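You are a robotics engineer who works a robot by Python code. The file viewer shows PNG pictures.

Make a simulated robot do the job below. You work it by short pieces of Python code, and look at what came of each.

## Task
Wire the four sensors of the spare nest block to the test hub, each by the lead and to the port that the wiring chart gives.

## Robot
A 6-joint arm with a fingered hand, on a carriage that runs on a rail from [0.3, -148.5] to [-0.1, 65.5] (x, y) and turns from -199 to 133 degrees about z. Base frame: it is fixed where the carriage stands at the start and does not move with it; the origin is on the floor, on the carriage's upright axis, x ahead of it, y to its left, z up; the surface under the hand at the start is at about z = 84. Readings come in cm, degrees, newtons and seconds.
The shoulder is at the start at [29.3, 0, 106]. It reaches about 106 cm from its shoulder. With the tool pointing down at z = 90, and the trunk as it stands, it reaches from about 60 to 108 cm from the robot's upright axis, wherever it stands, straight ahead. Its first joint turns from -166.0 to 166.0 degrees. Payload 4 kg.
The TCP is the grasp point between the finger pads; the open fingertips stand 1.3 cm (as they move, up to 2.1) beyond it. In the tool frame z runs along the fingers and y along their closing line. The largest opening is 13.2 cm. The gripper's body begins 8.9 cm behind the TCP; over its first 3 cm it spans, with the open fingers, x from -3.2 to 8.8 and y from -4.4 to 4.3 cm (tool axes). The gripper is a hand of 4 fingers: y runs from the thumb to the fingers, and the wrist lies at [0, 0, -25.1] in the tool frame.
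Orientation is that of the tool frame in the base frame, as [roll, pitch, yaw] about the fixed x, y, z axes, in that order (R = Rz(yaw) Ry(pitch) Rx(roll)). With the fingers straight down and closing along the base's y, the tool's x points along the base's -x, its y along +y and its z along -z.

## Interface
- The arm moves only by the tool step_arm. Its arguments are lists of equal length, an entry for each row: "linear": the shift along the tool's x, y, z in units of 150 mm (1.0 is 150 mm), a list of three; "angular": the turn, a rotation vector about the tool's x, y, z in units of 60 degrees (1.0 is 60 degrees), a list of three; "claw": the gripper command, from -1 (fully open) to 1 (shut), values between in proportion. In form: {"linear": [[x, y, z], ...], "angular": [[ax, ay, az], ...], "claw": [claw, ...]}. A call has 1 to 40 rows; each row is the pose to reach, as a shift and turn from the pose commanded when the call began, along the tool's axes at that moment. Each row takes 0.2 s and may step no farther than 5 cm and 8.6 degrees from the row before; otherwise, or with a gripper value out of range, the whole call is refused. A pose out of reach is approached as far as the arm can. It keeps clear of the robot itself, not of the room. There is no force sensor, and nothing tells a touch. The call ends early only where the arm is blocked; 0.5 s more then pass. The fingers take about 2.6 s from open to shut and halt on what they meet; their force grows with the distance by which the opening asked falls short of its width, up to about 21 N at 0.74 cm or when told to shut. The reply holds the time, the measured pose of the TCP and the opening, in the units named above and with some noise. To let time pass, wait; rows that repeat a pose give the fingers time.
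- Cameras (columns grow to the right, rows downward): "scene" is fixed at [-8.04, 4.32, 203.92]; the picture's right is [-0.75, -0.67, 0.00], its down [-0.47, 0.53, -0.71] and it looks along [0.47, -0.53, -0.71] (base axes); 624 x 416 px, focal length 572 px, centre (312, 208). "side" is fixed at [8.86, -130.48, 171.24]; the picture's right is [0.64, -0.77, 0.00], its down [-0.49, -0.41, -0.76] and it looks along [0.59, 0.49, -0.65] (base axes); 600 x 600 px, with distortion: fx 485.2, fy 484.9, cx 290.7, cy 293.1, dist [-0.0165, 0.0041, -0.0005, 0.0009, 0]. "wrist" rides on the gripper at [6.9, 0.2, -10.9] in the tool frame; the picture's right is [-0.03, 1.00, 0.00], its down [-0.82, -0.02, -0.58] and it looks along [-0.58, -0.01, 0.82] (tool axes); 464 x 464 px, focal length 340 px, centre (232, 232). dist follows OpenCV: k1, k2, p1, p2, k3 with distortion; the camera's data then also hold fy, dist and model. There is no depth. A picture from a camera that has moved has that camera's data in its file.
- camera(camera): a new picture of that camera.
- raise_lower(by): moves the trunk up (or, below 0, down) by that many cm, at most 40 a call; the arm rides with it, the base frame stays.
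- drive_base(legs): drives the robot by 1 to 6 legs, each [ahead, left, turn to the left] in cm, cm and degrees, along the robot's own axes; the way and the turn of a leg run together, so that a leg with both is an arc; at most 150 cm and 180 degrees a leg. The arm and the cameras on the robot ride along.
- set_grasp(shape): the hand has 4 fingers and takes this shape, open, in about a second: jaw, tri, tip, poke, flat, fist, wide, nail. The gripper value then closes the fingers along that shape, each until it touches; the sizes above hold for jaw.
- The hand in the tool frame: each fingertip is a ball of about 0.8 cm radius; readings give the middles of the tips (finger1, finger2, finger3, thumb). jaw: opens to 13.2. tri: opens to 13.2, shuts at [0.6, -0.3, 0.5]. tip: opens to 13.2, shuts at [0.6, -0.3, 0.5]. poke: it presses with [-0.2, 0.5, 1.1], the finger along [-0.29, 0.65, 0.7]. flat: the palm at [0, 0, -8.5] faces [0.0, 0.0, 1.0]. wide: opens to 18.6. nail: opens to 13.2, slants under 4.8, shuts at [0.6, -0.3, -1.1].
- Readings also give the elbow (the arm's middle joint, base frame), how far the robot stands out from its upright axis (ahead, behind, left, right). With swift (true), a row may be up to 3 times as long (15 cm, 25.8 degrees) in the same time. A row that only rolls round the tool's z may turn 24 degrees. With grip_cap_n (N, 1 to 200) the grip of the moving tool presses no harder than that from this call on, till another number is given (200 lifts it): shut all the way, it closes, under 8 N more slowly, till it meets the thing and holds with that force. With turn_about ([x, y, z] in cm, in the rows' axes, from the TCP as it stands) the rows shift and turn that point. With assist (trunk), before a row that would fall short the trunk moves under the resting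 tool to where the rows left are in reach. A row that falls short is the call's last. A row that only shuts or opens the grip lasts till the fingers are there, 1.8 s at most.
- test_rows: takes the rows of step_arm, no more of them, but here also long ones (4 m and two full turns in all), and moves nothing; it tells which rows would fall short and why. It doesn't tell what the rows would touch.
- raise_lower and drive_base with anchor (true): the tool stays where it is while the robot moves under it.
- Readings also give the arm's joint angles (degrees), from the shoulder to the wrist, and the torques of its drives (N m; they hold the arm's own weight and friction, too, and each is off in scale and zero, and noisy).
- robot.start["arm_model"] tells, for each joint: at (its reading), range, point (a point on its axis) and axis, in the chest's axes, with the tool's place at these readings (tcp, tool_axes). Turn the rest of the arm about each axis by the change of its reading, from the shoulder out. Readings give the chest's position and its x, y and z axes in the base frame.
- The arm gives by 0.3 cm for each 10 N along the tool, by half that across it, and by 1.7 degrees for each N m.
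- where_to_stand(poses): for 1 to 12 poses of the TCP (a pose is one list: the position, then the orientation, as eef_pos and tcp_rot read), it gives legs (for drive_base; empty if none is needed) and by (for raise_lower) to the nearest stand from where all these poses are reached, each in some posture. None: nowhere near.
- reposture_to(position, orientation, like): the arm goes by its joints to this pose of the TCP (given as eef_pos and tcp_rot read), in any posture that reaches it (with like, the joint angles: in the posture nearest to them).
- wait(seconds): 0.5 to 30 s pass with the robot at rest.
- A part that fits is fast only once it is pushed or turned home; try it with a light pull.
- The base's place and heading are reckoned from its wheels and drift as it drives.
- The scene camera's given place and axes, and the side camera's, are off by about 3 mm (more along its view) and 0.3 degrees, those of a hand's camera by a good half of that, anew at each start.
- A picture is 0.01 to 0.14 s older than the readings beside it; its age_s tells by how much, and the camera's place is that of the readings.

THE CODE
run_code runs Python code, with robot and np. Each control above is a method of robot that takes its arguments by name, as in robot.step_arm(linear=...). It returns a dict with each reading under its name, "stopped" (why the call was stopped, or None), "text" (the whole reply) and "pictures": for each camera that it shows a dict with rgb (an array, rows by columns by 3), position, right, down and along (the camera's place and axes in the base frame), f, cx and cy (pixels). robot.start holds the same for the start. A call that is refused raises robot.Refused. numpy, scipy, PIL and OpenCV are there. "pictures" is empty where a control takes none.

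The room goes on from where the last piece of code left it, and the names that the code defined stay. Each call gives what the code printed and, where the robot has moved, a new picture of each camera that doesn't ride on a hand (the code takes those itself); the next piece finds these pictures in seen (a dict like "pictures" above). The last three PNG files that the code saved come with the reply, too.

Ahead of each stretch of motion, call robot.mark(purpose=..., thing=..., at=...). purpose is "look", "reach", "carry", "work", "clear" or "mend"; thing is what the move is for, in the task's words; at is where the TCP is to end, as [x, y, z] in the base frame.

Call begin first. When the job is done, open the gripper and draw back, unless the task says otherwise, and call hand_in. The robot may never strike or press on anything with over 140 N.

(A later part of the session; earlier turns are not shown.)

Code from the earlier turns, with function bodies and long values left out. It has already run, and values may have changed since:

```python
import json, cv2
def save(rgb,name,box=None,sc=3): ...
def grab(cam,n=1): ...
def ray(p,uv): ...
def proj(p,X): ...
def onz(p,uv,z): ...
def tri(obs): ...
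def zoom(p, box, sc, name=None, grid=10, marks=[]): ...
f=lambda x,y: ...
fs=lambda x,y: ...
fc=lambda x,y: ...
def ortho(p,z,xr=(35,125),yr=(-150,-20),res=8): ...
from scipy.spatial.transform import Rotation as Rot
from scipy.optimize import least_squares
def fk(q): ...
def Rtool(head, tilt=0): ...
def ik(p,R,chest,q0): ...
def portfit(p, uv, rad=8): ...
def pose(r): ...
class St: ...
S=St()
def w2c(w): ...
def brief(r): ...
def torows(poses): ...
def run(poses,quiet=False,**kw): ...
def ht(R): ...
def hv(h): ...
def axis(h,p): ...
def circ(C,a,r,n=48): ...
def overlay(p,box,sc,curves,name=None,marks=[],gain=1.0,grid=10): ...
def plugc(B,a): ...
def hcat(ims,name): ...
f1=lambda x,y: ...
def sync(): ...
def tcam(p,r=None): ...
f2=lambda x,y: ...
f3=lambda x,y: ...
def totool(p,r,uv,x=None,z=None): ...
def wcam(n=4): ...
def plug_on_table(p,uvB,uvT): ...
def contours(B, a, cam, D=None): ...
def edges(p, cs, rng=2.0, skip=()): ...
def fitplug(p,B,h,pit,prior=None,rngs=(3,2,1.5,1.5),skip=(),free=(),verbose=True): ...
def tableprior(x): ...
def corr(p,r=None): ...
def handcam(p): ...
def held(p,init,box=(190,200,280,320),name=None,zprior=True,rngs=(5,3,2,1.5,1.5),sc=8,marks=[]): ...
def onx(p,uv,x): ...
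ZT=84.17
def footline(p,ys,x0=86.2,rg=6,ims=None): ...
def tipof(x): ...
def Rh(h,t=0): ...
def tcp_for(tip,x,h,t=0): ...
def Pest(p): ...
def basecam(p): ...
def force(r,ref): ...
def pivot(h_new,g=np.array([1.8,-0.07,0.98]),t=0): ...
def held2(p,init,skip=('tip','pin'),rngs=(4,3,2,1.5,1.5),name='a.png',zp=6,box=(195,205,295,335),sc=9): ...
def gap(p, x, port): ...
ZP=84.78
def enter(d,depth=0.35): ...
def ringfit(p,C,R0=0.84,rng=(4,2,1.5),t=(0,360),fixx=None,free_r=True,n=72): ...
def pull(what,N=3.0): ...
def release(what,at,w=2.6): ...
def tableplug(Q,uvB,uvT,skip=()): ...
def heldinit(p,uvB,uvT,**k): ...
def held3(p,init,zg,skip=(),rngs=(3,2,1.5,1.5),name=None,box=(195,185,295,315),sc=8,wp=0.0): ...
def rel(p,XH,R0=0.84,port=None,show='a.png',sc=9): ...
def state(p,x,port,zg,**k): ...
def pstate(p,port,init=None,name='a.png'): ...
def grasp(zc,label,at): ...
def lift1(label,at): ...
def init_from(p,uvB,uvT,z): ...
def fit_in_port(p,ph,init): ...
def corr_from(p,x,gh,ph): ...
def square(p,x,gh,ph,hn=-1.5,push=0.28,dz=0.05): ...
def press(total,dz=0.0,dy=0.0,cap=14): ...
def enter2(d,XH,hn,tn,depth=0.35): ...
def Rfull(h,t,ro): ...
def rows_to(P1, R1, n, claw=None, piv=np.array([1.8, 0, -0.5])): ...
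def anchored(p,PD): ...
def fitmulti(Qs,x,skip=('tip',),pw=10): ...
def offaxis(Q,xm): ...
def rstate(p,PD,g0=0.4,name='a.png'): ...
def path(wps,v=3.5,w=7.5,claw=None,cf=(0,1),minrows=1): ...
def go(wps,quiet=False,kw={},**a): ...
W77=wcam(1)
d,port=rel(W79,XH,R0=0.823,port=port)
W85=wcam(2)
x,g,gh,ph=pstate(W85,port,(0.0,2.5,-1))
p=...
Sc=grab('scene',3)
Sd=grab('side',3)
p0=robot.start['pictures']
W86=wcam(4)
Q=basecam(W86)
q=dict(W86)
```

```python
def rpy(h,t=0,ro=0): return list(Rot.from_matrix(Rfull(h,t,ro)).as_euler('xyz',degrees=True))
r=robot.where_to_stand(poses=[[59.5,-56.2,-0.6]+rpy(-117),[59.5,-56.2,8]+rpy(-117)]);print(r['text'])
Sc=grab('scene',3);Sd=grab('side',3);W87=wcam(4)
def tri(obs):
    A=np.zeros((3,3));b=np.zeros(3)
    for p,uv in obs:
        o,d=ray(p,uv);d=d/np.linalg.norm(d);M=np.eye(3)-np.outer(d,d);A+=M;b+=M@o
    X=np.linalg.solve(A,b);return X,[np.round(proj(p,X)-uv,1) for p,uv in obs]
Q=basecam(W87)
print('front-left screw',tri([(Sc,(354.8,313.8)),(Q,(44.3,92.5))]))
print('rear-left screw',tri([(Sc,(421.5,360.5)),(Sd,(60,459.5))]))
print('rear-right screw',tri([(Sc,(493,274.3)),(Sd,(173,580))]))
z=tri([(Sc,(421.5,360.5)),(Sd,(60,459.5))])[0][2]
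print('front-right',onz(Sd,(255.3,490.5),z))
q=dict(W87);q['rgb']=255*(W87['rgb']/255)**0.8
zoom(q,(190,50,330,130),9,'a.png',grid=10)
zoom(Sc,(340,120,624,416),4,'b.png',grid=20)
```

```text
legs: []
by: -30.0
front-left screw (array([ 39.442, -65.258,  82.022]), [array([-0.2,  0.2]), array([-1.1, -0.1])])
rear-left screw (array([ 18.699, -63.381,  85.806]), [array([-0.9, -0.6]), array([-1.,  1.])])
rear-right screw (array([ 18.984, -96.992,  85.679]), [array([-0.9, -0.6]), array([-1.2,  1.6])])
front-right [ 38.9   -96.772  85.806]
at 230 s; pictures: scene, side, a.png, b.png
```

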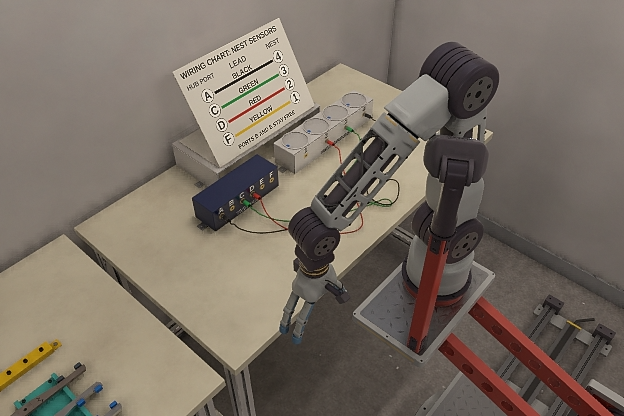

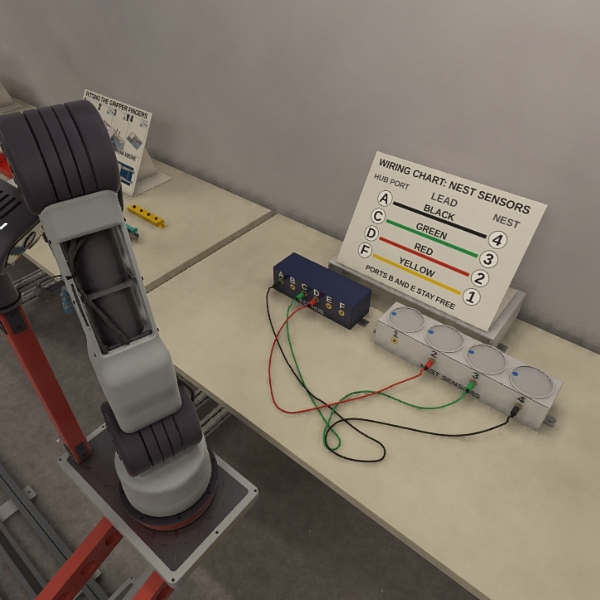

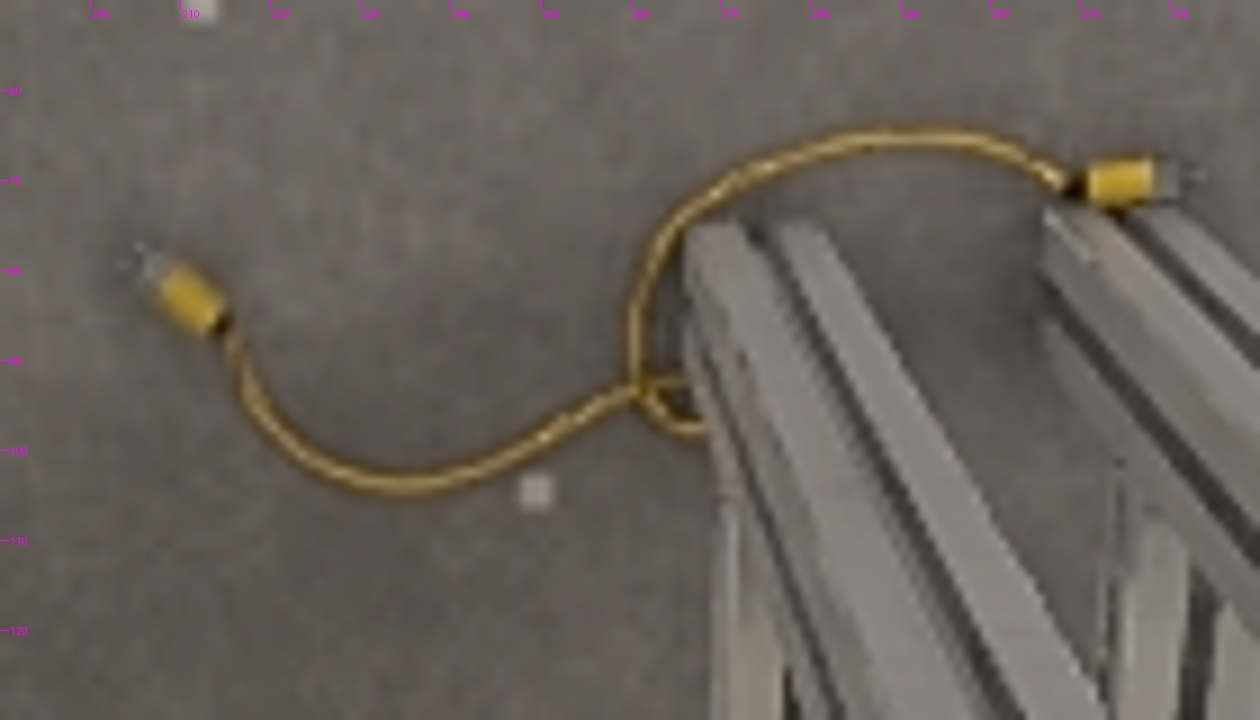

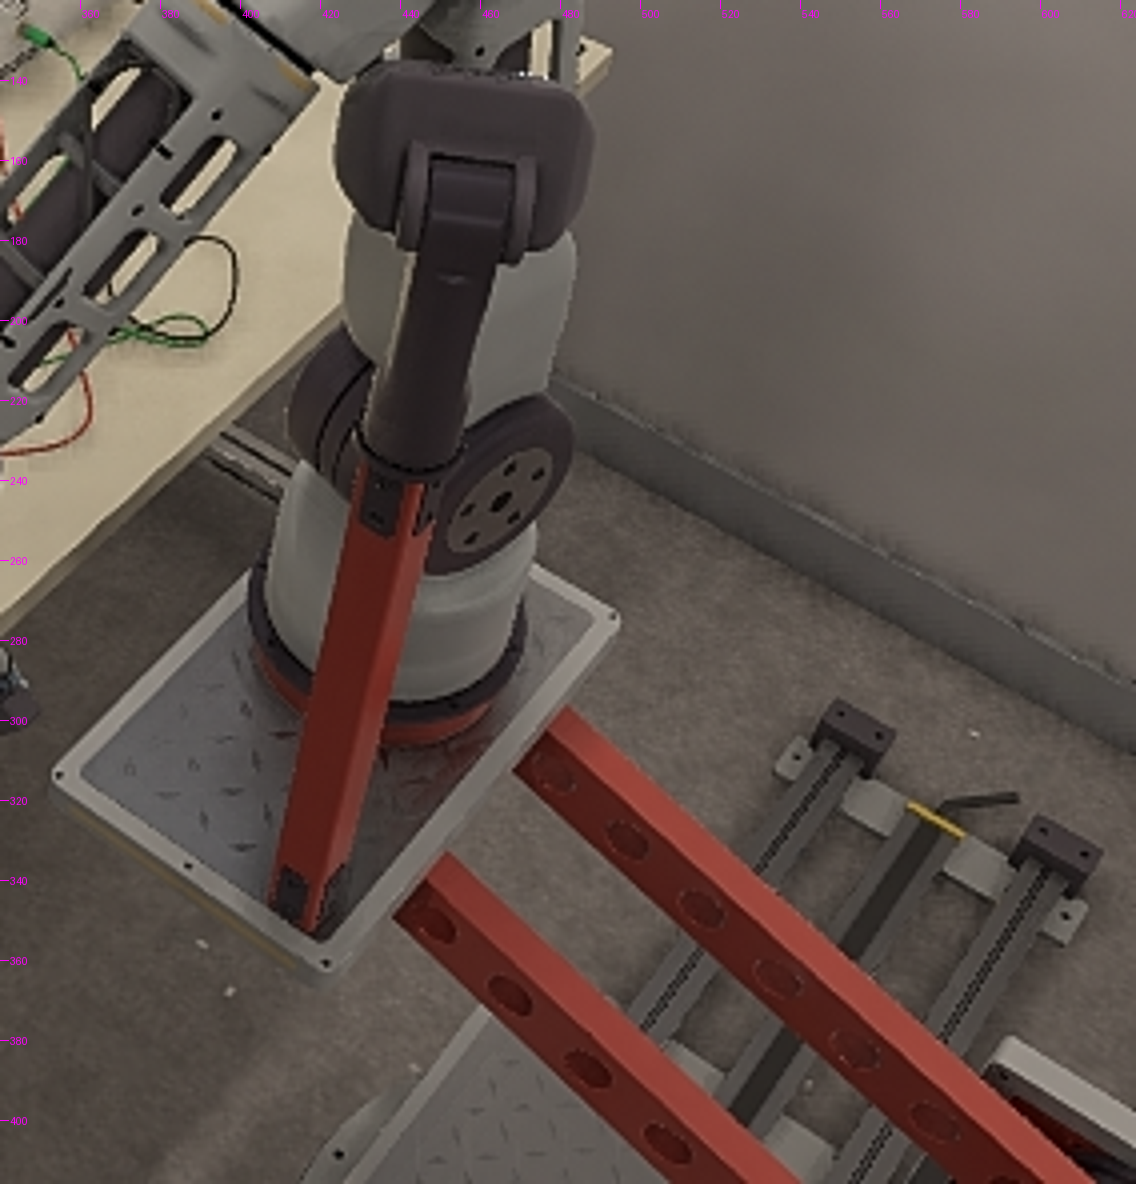

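```python
def plane(p,a,b):
    o,d1=ray(p,a);o,d2=ray(p,b);n=np.cross(d1,d2);return o,n/np.linalg.norm(n)
# link A (right): scene upper edge; link B (left)
for nm,a,b in [('A',(482,296.5),(613,415.5)),('B',(451.5,333.5),(539,415.5))]:
    o,n=plane(Sc,a,b);d=np.cross(n,[0,1,0]);d/=np.linalg.norm(d);print(nm,'slope deg',np.degrees(np.arctan2(d[2],d[0])))
    for yy in(-92,-85,-78,-72):
        o,d1=ray(Sc,a);o,d2=ray(Sc,b);print('  y',yy,o+d1*(yy-o[1])/d1[1],o+d2*(yy-o[1])/d2[1])
o,n=plane(Sd,(106,519),(36,599));d=np.cross(n,[0,1,0]);print('side',np.degrees(np.arctan2(d[2],d[0])))
for yy in(-92,-85,-78,-72):
    o,d1=ray(Sd,(106,519));o,d2=ray(Sd,(36,599));print('  y',yy,o+d1*(yy-o[1])/d1[1],o+d2*(yy-o[1])/d2[1])
B=onz(Q,(214,85.3),0.6);Tt=onz(Q,(204.7,77),0.6);print(B,Tt,np.degrees(np.arctan2(*(Tt-B)[1::-1])))
```

```text
A slope deg 18.364007459828915
  y -92 [ 18.122 -92.     81.558] [-21.305 -92.     68.47 ]
  y -85 [ 16.221 -85.     90.451] [-20.341 -85.     78.314]
  y -78 [ 14.32  -78.     99.343] [-19.377 -78.     88.158]
  y -72 [ 12.69  -72.    106.966] [-18.55  -72.     96.595]
B slope deg 18.112172452727282
  y -92 [ 22.874 -92.     59.01 ] [ -7.681 -92.     49.016]
  y -85 [ 20.627 -85.     69.541] [ -7.707 -85.     60.273]
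  y -78 [ 18.381 -78.     80.072] [ -7.733 -78.     71.531]
  y -72 [ 16.455 -72.     89.099] [ -7.755 -72.     81.18 ]
side -163.40449759847232
  y -92 [ 15.859 -92.    105.82 ] [  4.537 -92.    102.445]
  y -85 [ 17.132 -85.     93.919] [  3.751 -85.     89.931]
  y -78 [ 18.405 -78.     82.018] [  2.964 -78.     77.416]
  y -72 [ 19.497 -72.     71.817] [  2.29  -72.     66.689]
[ 56.342 -56.166   0.6  ] [ 53.919 -58.815   0.6  ] -132.43569266468765
at 230 s; pictures: none, as the robot has not moved
```

```python
robot.mark(purpose='mend',thing='yellow lead, fallen to the floor',at=[40,-70,62.5])
r=robot.drive_base(legs=[[0,-20,0]]);print(r['text'])
r=robot.raise_lower(by=-37.4);print(r['text']);S.r=r
S.P,S.R=pose(r);S.h,S.t=ht(S.R);print(S.P,S.h,S.t)
W88=wcam(4);Q=basecam(W88)
q=dict(W88);q['rgb']=255*(W88['rgb']/255)**0.8
zoom(q,(0,0,464,464),2.2,'a.png',grid=50)
Q['rgb']=q['rgb'];ortho(Q,0.4,xr=(30,80),yr=(-80,-15),res=16).save('b.png')
```

```text
time: 231.4
eef_pos: [39.92, -69.09, 99.94]
tcp_rot: [-179.9, -0.1, 179.9]
width: 13.15
shape: nail
fingertips: [[1.78, 7.41, 0.5], [-1.85, 7.39, 0.45], [-1.82, -7.39, 0.49], [1.9, -7.43, 0.49]]
joint angles: [-72.6, 3.3, 0.0, 130.2, 0.1, 46.7, -16.6]
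joint torques: [0.47, -10.57, -0.19, -7.03, 0.0, 0.07, -0.01]
elbow: [31.44, -97.42, 148.14]
trunk travel left (down, up): [-37.5, 25.3]
robot x, y, heading: [0.13, -104.54, 0.7]
stands out: [45.5, 30.0, 193.1, 67.2]
chest position: [29.45, -103.96, 105.95]
chest axes: [[0.9999, 0.0143, 0.0001], [-0.0143, 0.9999, 0.0], [-0.0001, 0.0, 1.0]]
time: 236.5
eef_pos: [36.9, -69.19, 62.66]
tcp_rot: [-179.9, -0.1, 179.9]
width: 13.15
shape: nail
fingertips: [[1.78, 7.41, 0.5], [-1.85, 7.39, 0.45], [-1.82, -7.39, 0.49], [1.9, -7.43, 0.49]]
joint angles: [-74.2, 3.0, 0.0, 130.6, 0.1, 46.6, -15.0]
joint torques: [0.28, -10.36, -0.37, -6.21, 0.06, -0.07, 0.02]
elbow: [29.2, -98.19, 110.57]
trunk travel left (down, up): [-0.1, 62.7]
robot x, y, heading: [0.27, -104.28, 0.4]
stands out: [42.4, 30.0, 193.1, 67.2]
chest position: [27.56, -104.15, 68.64]
chest axes: [[0.9999, 0.0142, 0.0], [-0.0142, 0.9999, 0.0], [0.0, 0.0, 1.0]]
the hand was carried 3.0 cm aside
[ 36.9  -69.19  62.66] -0.09982546698620354 -0.1000003046169558
at 237 s; pictures: scene, side, a.png, b.png
```

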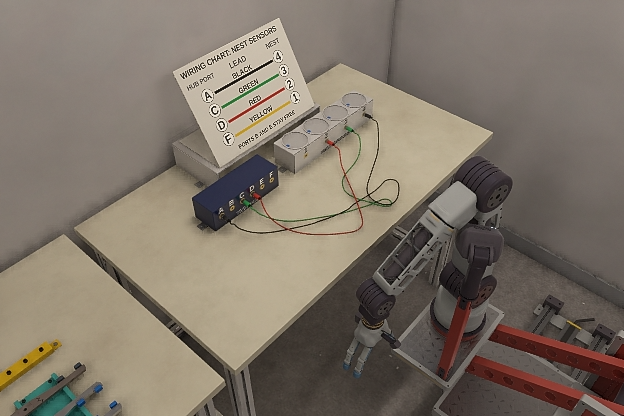

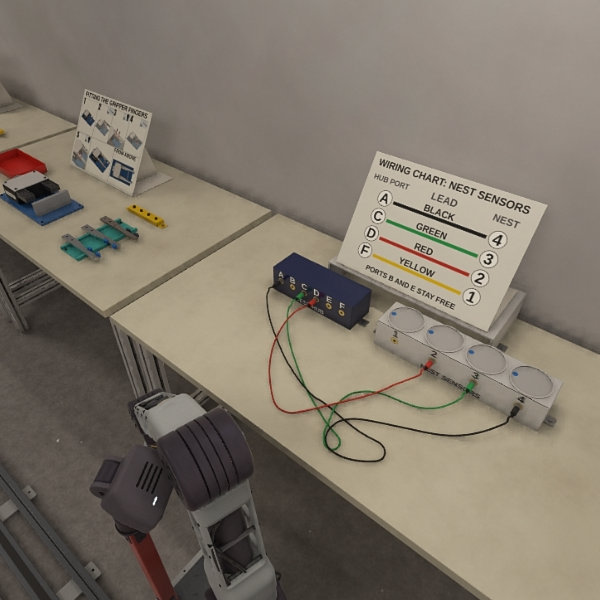

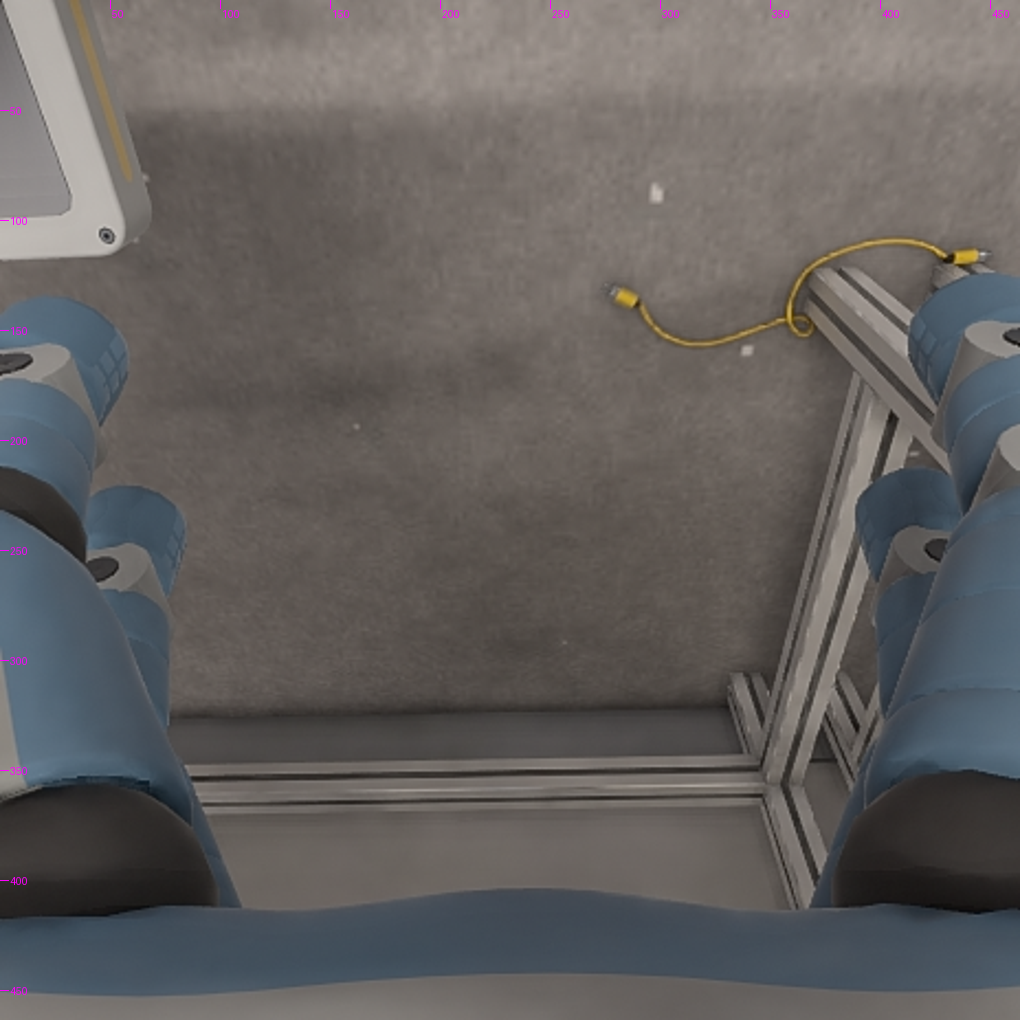

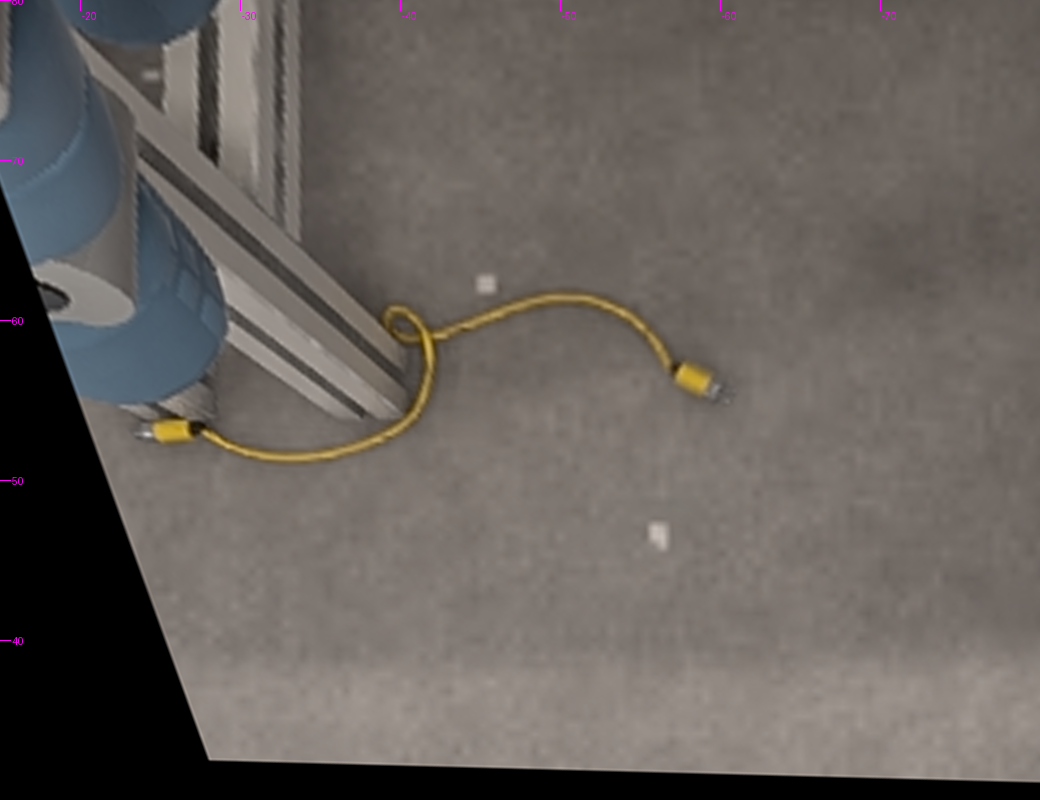

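```python
def ik(P,R,q0,r=None):
    r=r or S.r;C=np.array(r['chest position']);A=np.array(r['chest axes']).T
    Pl=A.T@(np.array(P)-C);Rl=A.T@R;idx=[0,1,3,4,5,6]
    def f(x):
        q=np.zeros(7);q[idx]=x;p,Rr,_=fk(q);return np.r_[p-Pl,np.degrees(Rot.from_matrix(Rr@Rl.T).as_rotvec()),(x-np.array(q0)[idx])*1e-3]
    s_=least_squares(f,np.array(q0)[idx]);q=np.zeros(7);q[idx]=s_.x;pts=fk(q)[2]
    return q,C+A@pts[3],C+A@pts[5],np.abs(s_.fun[:6]).max()
def armcheck(rows,every=2):
    q=S.r['joint angles'];C=np.array(S.r['chest position'])
    for i,(P,R,c) in enumerate(rows):
        q,E,Wr,e=ik(P,R,q)
        u=(Wr-C)[:2];u/=np.linalg.norm(u);xm=E[0]+7*abs(u[0])+7*abs(u[1])
        if i%every==0 or i==len(rows)-1: print(i,np.round(P,1),'q',np.round(q),'elbow',np.round(E,1),'xmax',round(xm,1),'err',round(e,2))
W89=wcam(3);Q=basecam(W89)
zoom(W89,(265,120,305,150),20,'a.png',grid=5)
B=onz(Q,(289,137),0.6);Tt=onz(Q,(274.5,130.3),0.6);h=np.degrees(np.arctan2(*(Tt-B)[1::-1]));print(B,Tt,h)
hg=h-2;T=B+0.8*hv(h)-1.8*hv(hg)
wps=[([37.5,-59,50],-25,0),([38,-51,28],-65,0),([41,-51.5,14],-95,0),([50,-54,8.5],-112,0),([T[0],T[1],6.5],hg,0)]
rows,_=path(wps,v=3.8);print(len(rows));armcheck(rows)
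print(robot.test_rows(**torows(rows))['text'])
```

```text
[ 56.611 -57.445   0.6  ] [ 55.038 -60.698   0.6  ] -115.80290950163759
21
0 [ 37.  -67.9  61.4] q [-75.   6.   0. 130.   0.  45. -12.] elbow [ 29.6 -96.2 110.4] xmax 38.2 err 0.0
2 [ 37.3 -62.9  55.9] q [-76.  17.   0. 125.   0.  38.   0.] elbow [ 31.2 -88.6 108.1] xmax 39.6 err 0.0
4 [ 37.5 -58.8  49.7] q [-77.  27.   0. 121.   0.  32.  13.] elbow [ 32.5 -81.7 104.5] xmax 40.8 err 0.0
6 [ 37.7 -55.4  43.1] q [-77.  38.   0. 115.   0.  27.  26.] elbow [ 33.4 -75.7  99.8] xmax 41.7 err 0.0
8 [ 37.8 -52.6  36.3] q [-78.  48.   0. 109.   0.  23.  38.] elbow [ 34.1 -70.8  94.3] xmax 42.4 err 0.0
10 [ 38. -51.  29.] q [-78.  57.   0. 103.   0.  20.  52.] elbow [ 34.8 -67.1  88.3] xmax 43.0 err 0.0
12 [ 38.7 -51.1  21.7] q [-77.  66.   0.  98.   0.  15.  66.] elbow [ 35.9 -64.6  82. ] xmax 44.2 err 0.0
14 [ 40.5 -51.4  15.1] q [-75.  75.   0.  92.   0.  13.  78.] elbow [ 37.6 -63.4  75.9] xmax 46.0 err 0.0
16 [ 45.4 -52.6  10.5] q [-70.  81.   0.  87.   0.  12.  87.] elbow [ 41.5 -64.   71.5] xmax 50.4 err 0.0
18 [ 52.  -54.7   7.8] q [-63.  85.   0.  82.  -0.  13.  88.] elbow [ 46.4 -66.   68.6] xmax 55.8 err 0.0
20 [ 57.1 -56.6   6.5] q [-57.  87.   0.  78.  -0.  15.  86.] elbow [ 50. -68.  67.] xmax 59.6 err 0.0
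would fall short: row 2, 3, 4, 5, 6, 7, 8, 9, 10, 11, 12, 13, 14, 15, 16, 17, 18, 19, 20, 21 (row 2: the arm would meet the robot's body; short by 3.4 cm and 5.0 degrees; another posture of the arm reaches the last pose; with assist the robot looks for a place from which the rows are in reach)
fingertips at the last pose, as now bent (base frame): [[64.5, -58.4, 6.0], [62.8, -61.6, 6.0], [49.7, -54.7, 6.0], [51.4, -51.4, 6.0]]
at 241 s; pictures: scene, side, a.png
```

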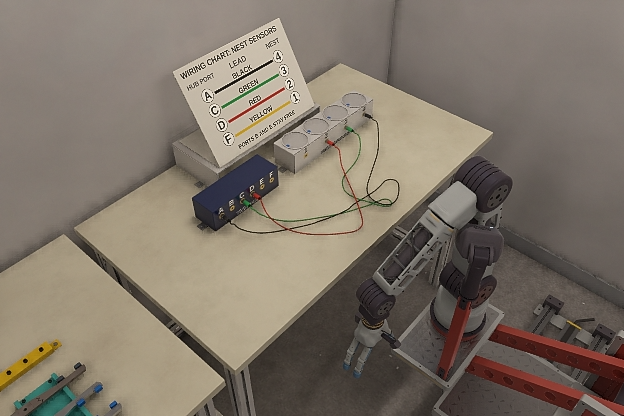

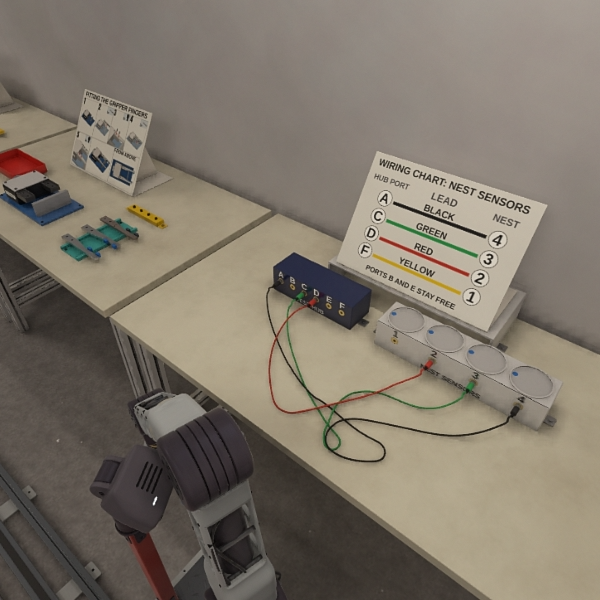

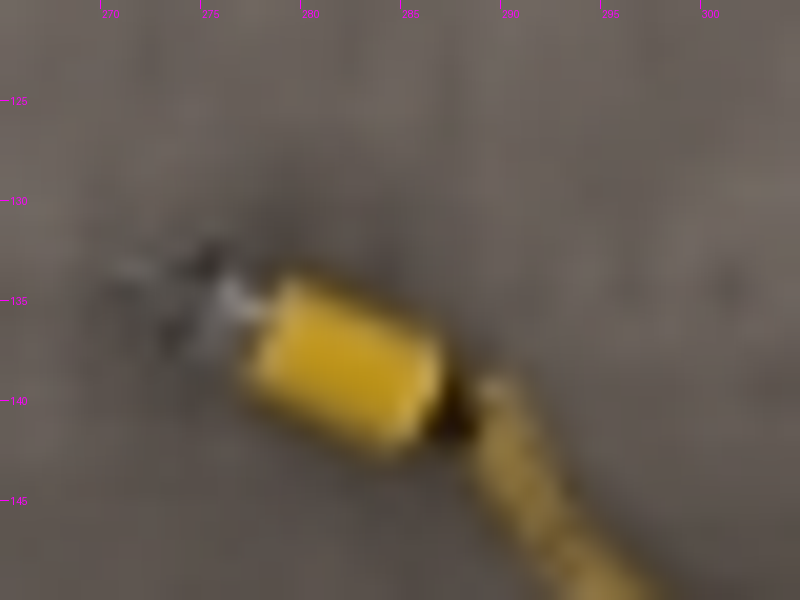

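```python
C=np.array(S.r['chest position'])
def pol(phi,r,z): return [C[0]+r*np.cos(np.radians(phi)),C[1]+r*np.sin(np.radians(phi)),z]
B=onz(Q,(286.3,140),0.6);Tt=onz(Q,(270.8,133.5),0.6);h=np.degrees(np.arctan2(*(Tt-B)[1::-1]));print(B,Tt,h)
hg=h-2;T=B+0.8*hv(h)-1.8*hv(hg)
for p1,p2,p3 in [(73,75,76),(71,74,76),(70,72,76),(70,72,74),(68,70,72)]:
    wps=[(pol(p1,44,54),-20,0),(pol(p2,52,39),-45,0),(pol(p3,54.5,26),-70,0),(pol(p3-1,55,13),-95,0),([50,-54.5,8.3],-110,0),([T[0],T[1],6.5],hg,0)]
    rows,_=path(wps,v=3.8);print(p1,p2,p3,len(rows),robot.test_rows(**torows(rows))['text'].split('\n')[0])
```

```text
[ 57.275 -57.994   0.6  ] [ 55.725 -61.474   0.6  ] -114.00272826108967
73 75 76 21 would fall short: row 2, 3, 4, 5, 6, 7, 8, 9, 10, 11, 12, 13, 14, 15, 16, 17, 18, 19, 20, 21 (row 2: the arm would meet the robot's body; short by 3.3 cm and 6.0 degrees; another posture of the arm reaches the last pose; with assist the robot looks for a place from which the rows are in reach)
71 74 76 21 would fall short: row 2, 3, 4, 5, 6, 7, 8, 9, 10, 11, 12, 13, 14, 15, 16, 17, 18, 19, 20, 21 (row 2: the arm would meet the robot's body; short by 3.1 cm and 5.0 degrees; another posture of the arm reaches the last pose; with assist the robot looks for a place from which the rows are in reach)
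70 72 76 21 would fall short: row 2, 3, 4, 5, 6, 7, 8, 9, 10, 11, 12, 13, 14, 15, 16, 17, 18, 19, 20, 21 (row 2: the arm would meet the robot's body; short by 3.0 cm and 5.0 degrees; another posture of the arm reaches the last pose; with assist the robot looks for a place from which the rows are in reach)
70 72 74 21 would fall short: row 2, 3, 4, 5, 6, 7, 8, 9, 10, 11, 12, 13, 14, 15, 16, 17, 18, 19, 20, 21 (row 2: the arm would meet the robot's body; short by 2.8 cm and 4.0 degrees; another posture of the arm reaches the last pose; with assist the robot looks for a place from which the rows are in reach)
68 70 72 21 would fall short: row 2, 3, 4, 5, 6, 7, 8, 9, 10, 11, 12, 13, 14, 15, 16, 17, 18, 19, 20, 21 (row 2: the arm would meet the robot's body; short by 2.5 cm and 4.0 degrees; another posture of the arm reaches the last pose; with assist the robot looks for a place from which the rows are in reach)
at 245 s; pictures: scene, side
```

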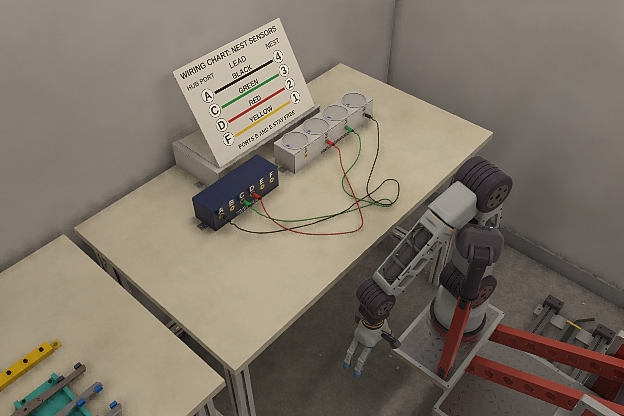

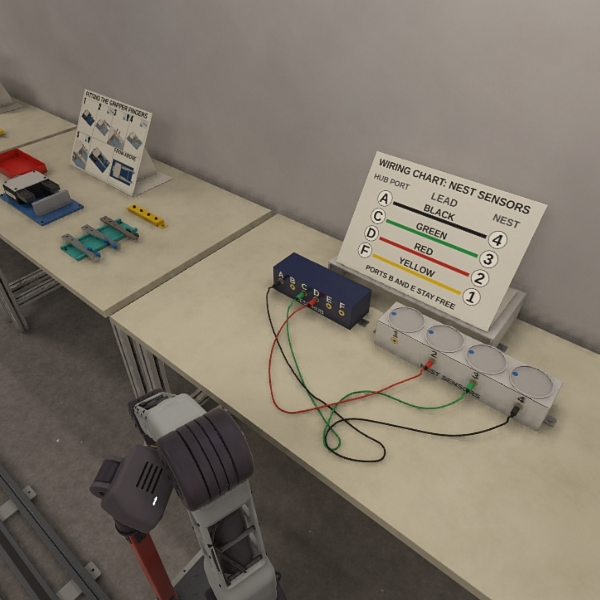

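```python
import re
def firstbad(rows):
    t=robot.test_rows(**torows(rows))['text'].split('\n')[0]
    m=re.search(r'fall short: rows? (\d+)',t);return (int(m.group(1)) if m else None),t
R0_=Rfull(0,0,0)
for r_,z_ in [(40,60),(44,54),(48,47),(52,39),(54,32),(54.5,26),(55,20),(55,13),(55,7)]:
    phs=list(np.arange(52,92,2.))
    rows=[(np.array(pol(60,36.2,62.6)),R0_,-1),(np.array(pol(45,36.2,62.6)),R0_,-1),(np.array(pol(45,46,62.6)),R0_,-1),(np.array(pol(45,r_,z_)),R0_,-1)]+[(np.array(pol(p,r_,z_)),R0_,-1) for p in phs]
    k,t=firstbad(rows);q,E,Wr,e=ik(pol(70,r_,z_),R0_,S.r['joint angles'])
    print(r_,z_,'q2',round(q[1]),'elbow z',round(E[2]),'first bad phi',None if k is None else (phs[k-5] if k>4 else ('row',k,t)))
```

```text
40 60 q2 10 elbow z 110 first bad phi 64.0
44 54 q2 20 elbow z 107 first bad phi 64.0
48 47 q2 32 elbow z 103 first bad phi 84.0
52 39 q2 44 elbow z 96 first bad phi None
54 32 q2 53 elbow z 91 first bad phi None
54.5 26 q2 61 elbow z 86 first bad phi None
55 20 q2 69 elbow z 80 first bad phi None
55 13 q2 78 elbow z 74 first bad phi None
55 7 q2 86 elbow z 68 first bad phi None
at 250 s; pictures: scene, side
```

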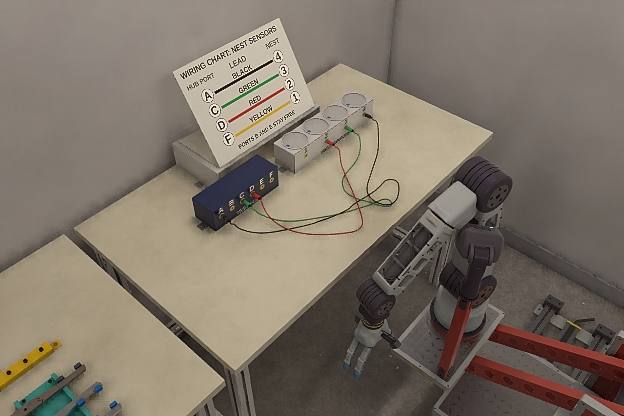

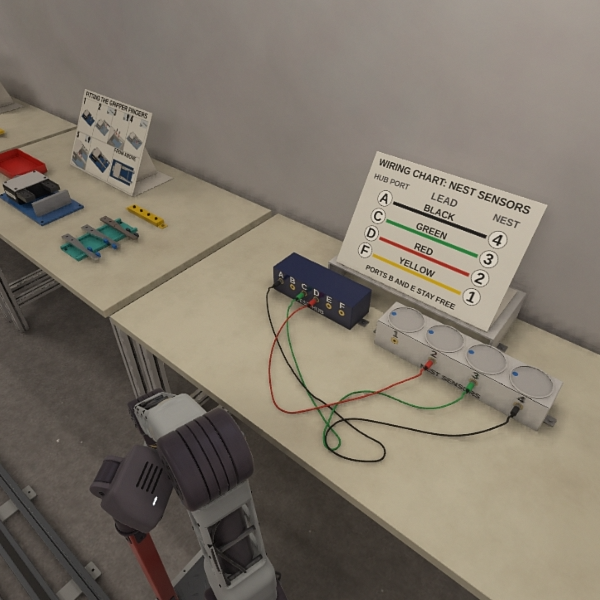

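```python
r=robot.drive_base(legs=[[0,-9,18]],anchor=True);print(r['text']);S.r=r
S.P,S.R=pose(r);S.h,S.t=ht(S.R);print(S.P,S.h,S.t)
C=np.array(S.r['chest position'])
W90=wcam(3);Q=basecam(W90)
ortho(Q,0.4,xr=(40,70),yr=(-70,-20),res=20).save('b.png')
zoom(W90,(260,115,310,155),16,'a.png',grid=5)
```

```text
time: 256.8
eef_pos: [37.04, -69.13, 62.69]
tcp_rot: [-179.6, -0.3, 180.0]
width: 13.15
shape: nail
fingertips: [[1.78, 7.41, 0.5], [-1.85, 7.39, 0.45], [-1.82, -7.39, 0.49], [1.9, -7.43, 0.49]]
joint angles: [-54.0, 4.1, 0.0, 129.3, 0.3, 47.0, -17.5]
joint torques: [0.25, -10.98, -0.55, -6.75, -0.02, -0.05, -0.02]
elbow: [28.46, -97.69, 110.8]
trunk travel left (down, up): [-0.1, 62.7]
robot x, y, heading: [0.48, -113.36, 18.5]
stands out: [76.5, 31.0, 195.4, 59.4]
chest position: [26.09, -104.42, 68.68]
chest axes: [[0.9474, 0.32, 0.0], [-0.32, 0.9474, 0.0], [0.0, 0.0, 1.0]]
[ 37.04 -69.13  62.69] 0.002094419558233085 -0.3000146216435487
at 257 s; pictures: scene, side, b.png, a.png
```

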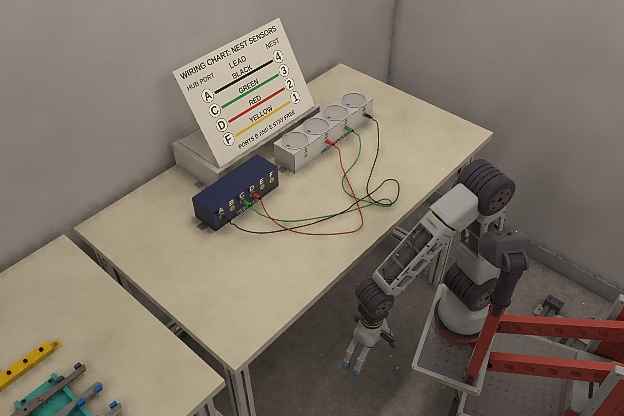

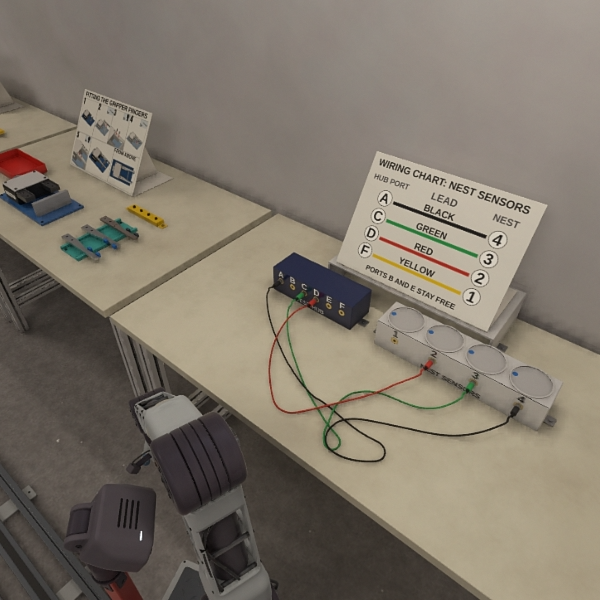

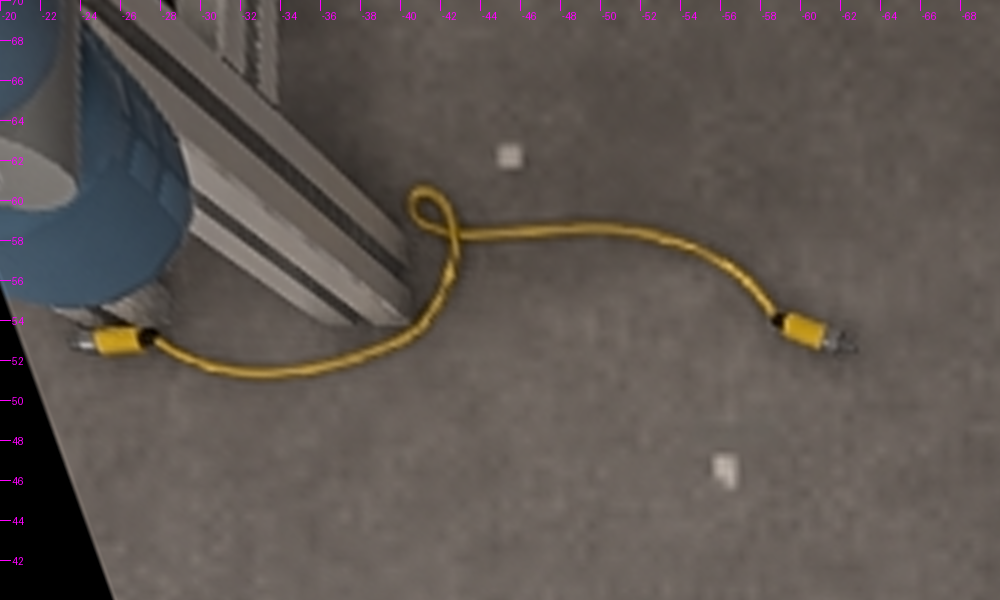

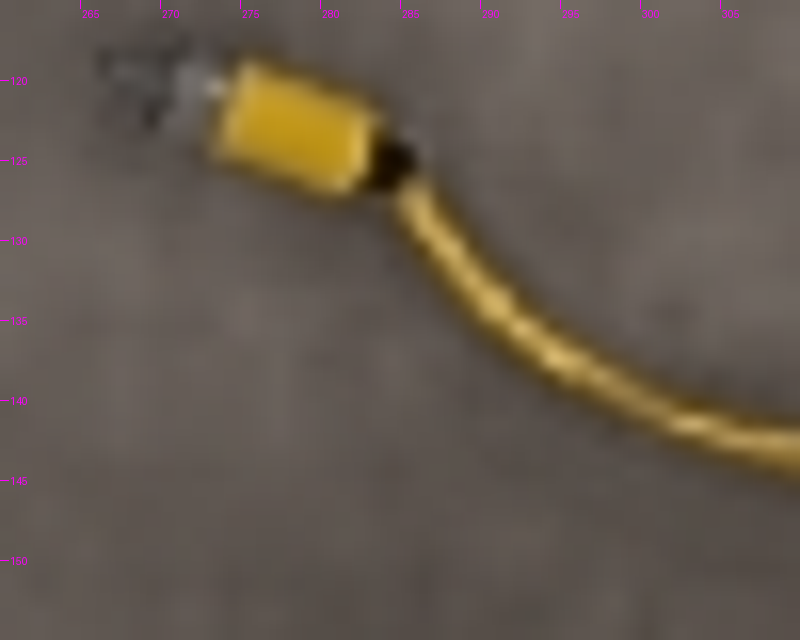

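```python
_force0=force
def force(r,ref):
    return np.array(r['chest axes']).T@_force0(r,ref)
B=onz(Q,(282.5,124.5),0.6);Tt=onz(Q,(266.5,118.7),0.6);h=np.degrees(np.arctan2(*(Tt-B)[1::-1]));print(B,Tt,h)
hg=h-2;T=B+0.8*hv(h)-1.8*hv(hg)+[-0.5,-0.5,0]
wps=[(pol(75,44,54),-15,0),(pol(76,51,39),-40,0),(pol(76,53,26),-62,0),(pol(74,53,14),-85,0),(pol(67,53.5,8.5),-102,0),([T[0],T[1],6.5],hg,0)]
rows,_=path(wps,v=3.8,claw=w2c(6));armcheck(rows);k,t=firstbad(rows);print(t)
if k is None:
    robot.mark(purpose='mend',thing='yellow lead, fallen to the floor',at=[T[0],T[1],6.5])
    go(wps,v=3.8,claw=w2c(6))
    W91=wcam(2);Q=basecam(W91)
    zoom(W91,(0,0,464,464),2,'a.png',grid=50)
    ortho(Q,0.6,xr=(T[0]-10,T[0]+10),yr=(T[1]-12,T[1]+10),res=40).save('b.png')
```

```text
[ 53.739 -59.334   0.6  ] [ 52.416 -62.811   0.6  ] -110.82003405849409
0 [ 37.1 -67.8  61.4] q [-54.   7.   0. 128.   0.  45. -15.] elbow [ 28.7 -95.9 110.3] xmax 37.4 err 0.0
2 [ 37.4 -63.   55.7] q [-56.  17.   0. 124.   0.  38.  -3.] elbow [ 30.4 -88.5 107.9] xmax 39.0 err 0.0
4 [ 37.8 -59.2  49.4] q [-57.  28.   0. 120.   0.  32.   8.] elbow [ 31.9 -81.8 104.3] xmax 40.5 err 0.0
6 [ 38.2 -56.   42.7] q [-57.  38.   0. 115.   0.  27.  20.] elbow [ 33.2 -76.   99.5] xmax 41.7 err 0.0
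8 [ 38.6 -54.2  35.5] q [-57.  48.   0. 110.   0.  22.  32.] elbow [ 34.3 -71.2  94.1] xmax 42.8 err 0.0
10 [ 38.8 -53.1  28.1] q [-57.  58.   0. 105.   0.  17.  44.] elbow [ 35.2 -67.6  88. ] xmax 43.7 err 0.0
12 [ 39.4 -53.1  20.7] q [-57.  67.   0. 100.   0.  13.  57.] elbow [ 36.3 -65.1  81.6] xmax 44.8 err 0.0
14 [ 40.8 -53.5  13.8] q [-55.  76.   0.  93.   0.  11.  69.] elbow [ 37.8 -64.   75.1] xmax 46.4 err 0.0
16 [ 45.9 -54.8   9.1] q [-50.  82.   0.  87.   0.  11.  78.] elbow [ 41.8 -64.9  70.4] xmax 50.9 err 0.0
18 [ 52.1 -57.9   6.7] q [-42.  85.   0.  84.   0.  10.  82.] elbow [ 46.9 -67.3  68.1] xmax 56.4 err 0.0
19 [ 53.7 -58.9   6.5] q [-40.  86.   0.  84.  -0.  10.  82.] elbow [ 48.2 -68.   67.9] xmax 57.8 err 0.0
every row is in reach
t 261.5 pos [53.75, -59.06, 6.43] rot [-179.8, 0.0, 67.0] w 6.33 stop None
 tips [[1.76, 3.59, -0.08], [-1.86, 3.6, -0.13], [-1.85, -3.6, -0.1], [1.9, -3.79, -0.04]]
 q [-40.0, 85.7, 0.0, 84.2, 1.6, 10.1, 80.1] tq [-0.24, -27.83, -0.48, -2.41, 0.0, -0.12, 0.0]
at 262 s; pictures: scene, side, a.png, b.png
```

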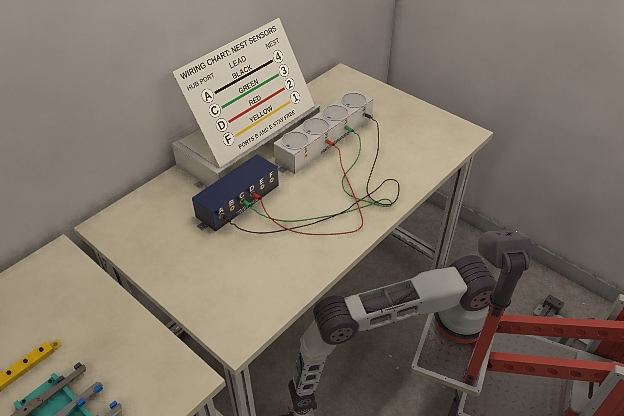

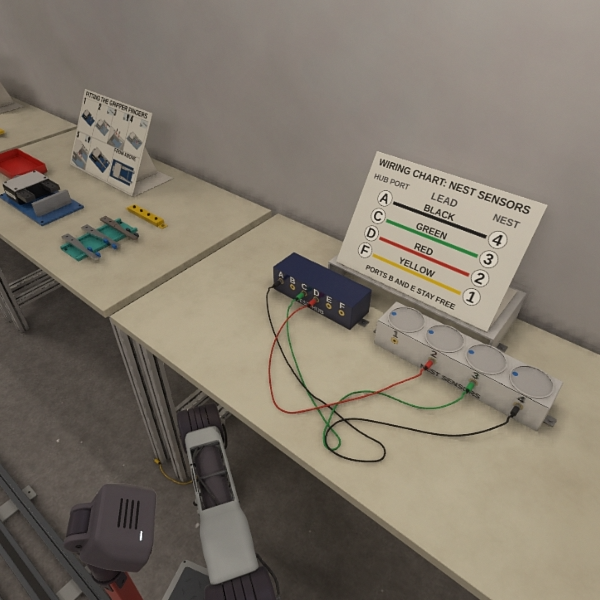

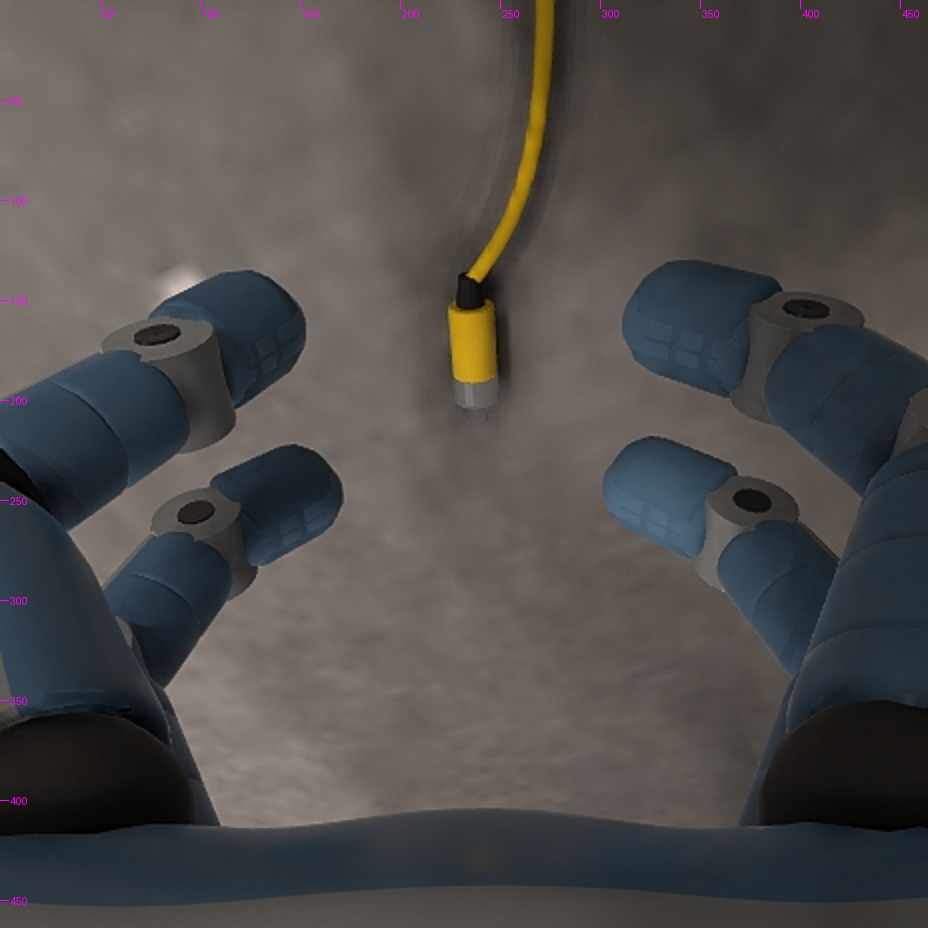

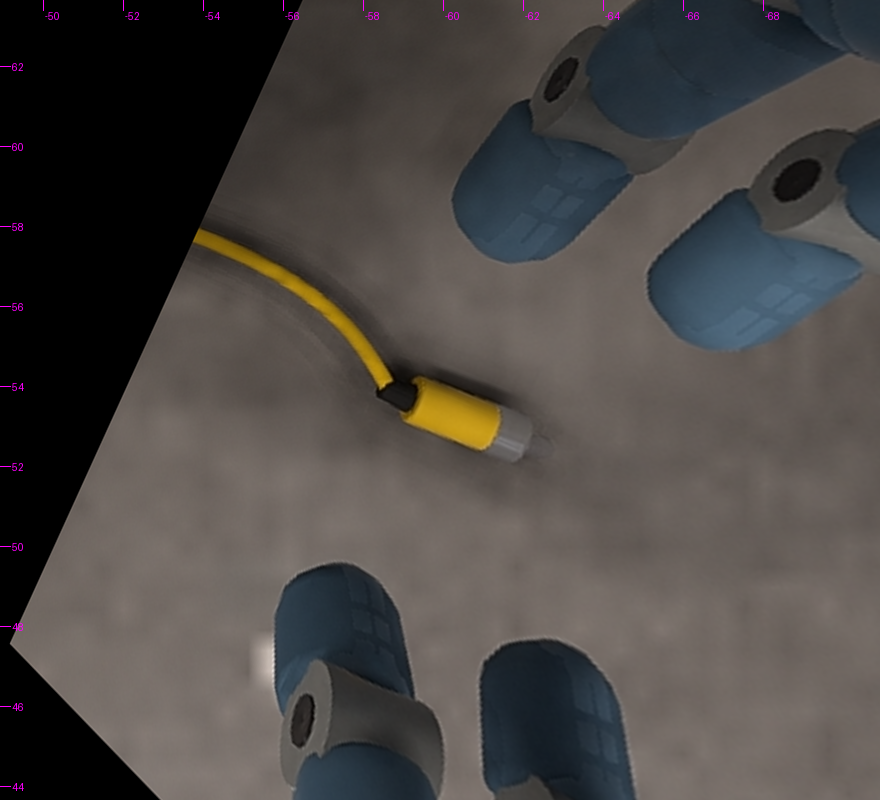

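```python
ZT0,ZP0=ZT,ZP;ZT,ZP=0.0,0.61
W92=wcam(2);Q=basecam(W92)
tp=W91['rgb'][135:215,220:255].astype(np.float32);mt=cv2.matchTemplate(W92['rgb'].astype(np.float32),tp,cv2.TM_SQDIFF);_,_,ml,_=cv2.minMaxLoc(mt)
du=np.array(ml)-[220,135];print('shift px',du)
B=onz(Q,np.array([235.2,152])+du,ZP);Tt=onz(Q,np.array([239.5,211])+du,ZP);h=np.degrees(np.arctan2(*(Tt-B)[1::-1]))
print(B,Tt,h,np.linalg.norm(Tt-B))
hg=h-2;T=B+0.8*hv(h)-1.8*hv(hg)+(S.P-Pest(W92))*[1,1,0]*0.5
if np.abs(du).max()<15:
    robot.mark(purpose='mend',thing='plug of the fallen yellow lead',at=[T[0],T[1],-0.5])
    go([([T[0],T[1],3.6],hg,0),([T[0],T[1],1.7],hg,0)],v=2,claw=w2c(2.8),minrows=7,cf=(0,.8))
W93=wcam(2);Q=basecam(W93);REF=S.r['joint torques'];print(Pest(W93))
hcat([zoom(W93,(170,170,310,330),5,grid=10),zoom(W77,(170,170,310,330),5,grid=10)],'a.png')
```

```text
shift px [0 0]
[ 53.708 -59.157   0.61 ] [ 52.454 -62.567   0.61 ] -110.19393474778487 3.63280090040979
t 263.4 pos [54.14, -58.29, 1.59] rot [-179.7, 0.1, 67.5] w 2.69 stop None
 tips [[1.79, 1.87, -1.2], [-1.77, 1.89, -1.14], [-1.77, -1.93, -1.22], [1.8, -2.29, -1.07]]
 q [-40.1, 92.6, 0.0, 75.2, 1.0, 12.1, 80.3] tq [0.26, -28.26, -0.56, -2.4, -0.02, -0.14, -0.03]
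[ 54.108 -58.313   1.681]
at 263 s; pictures: scene, side, a.png
```

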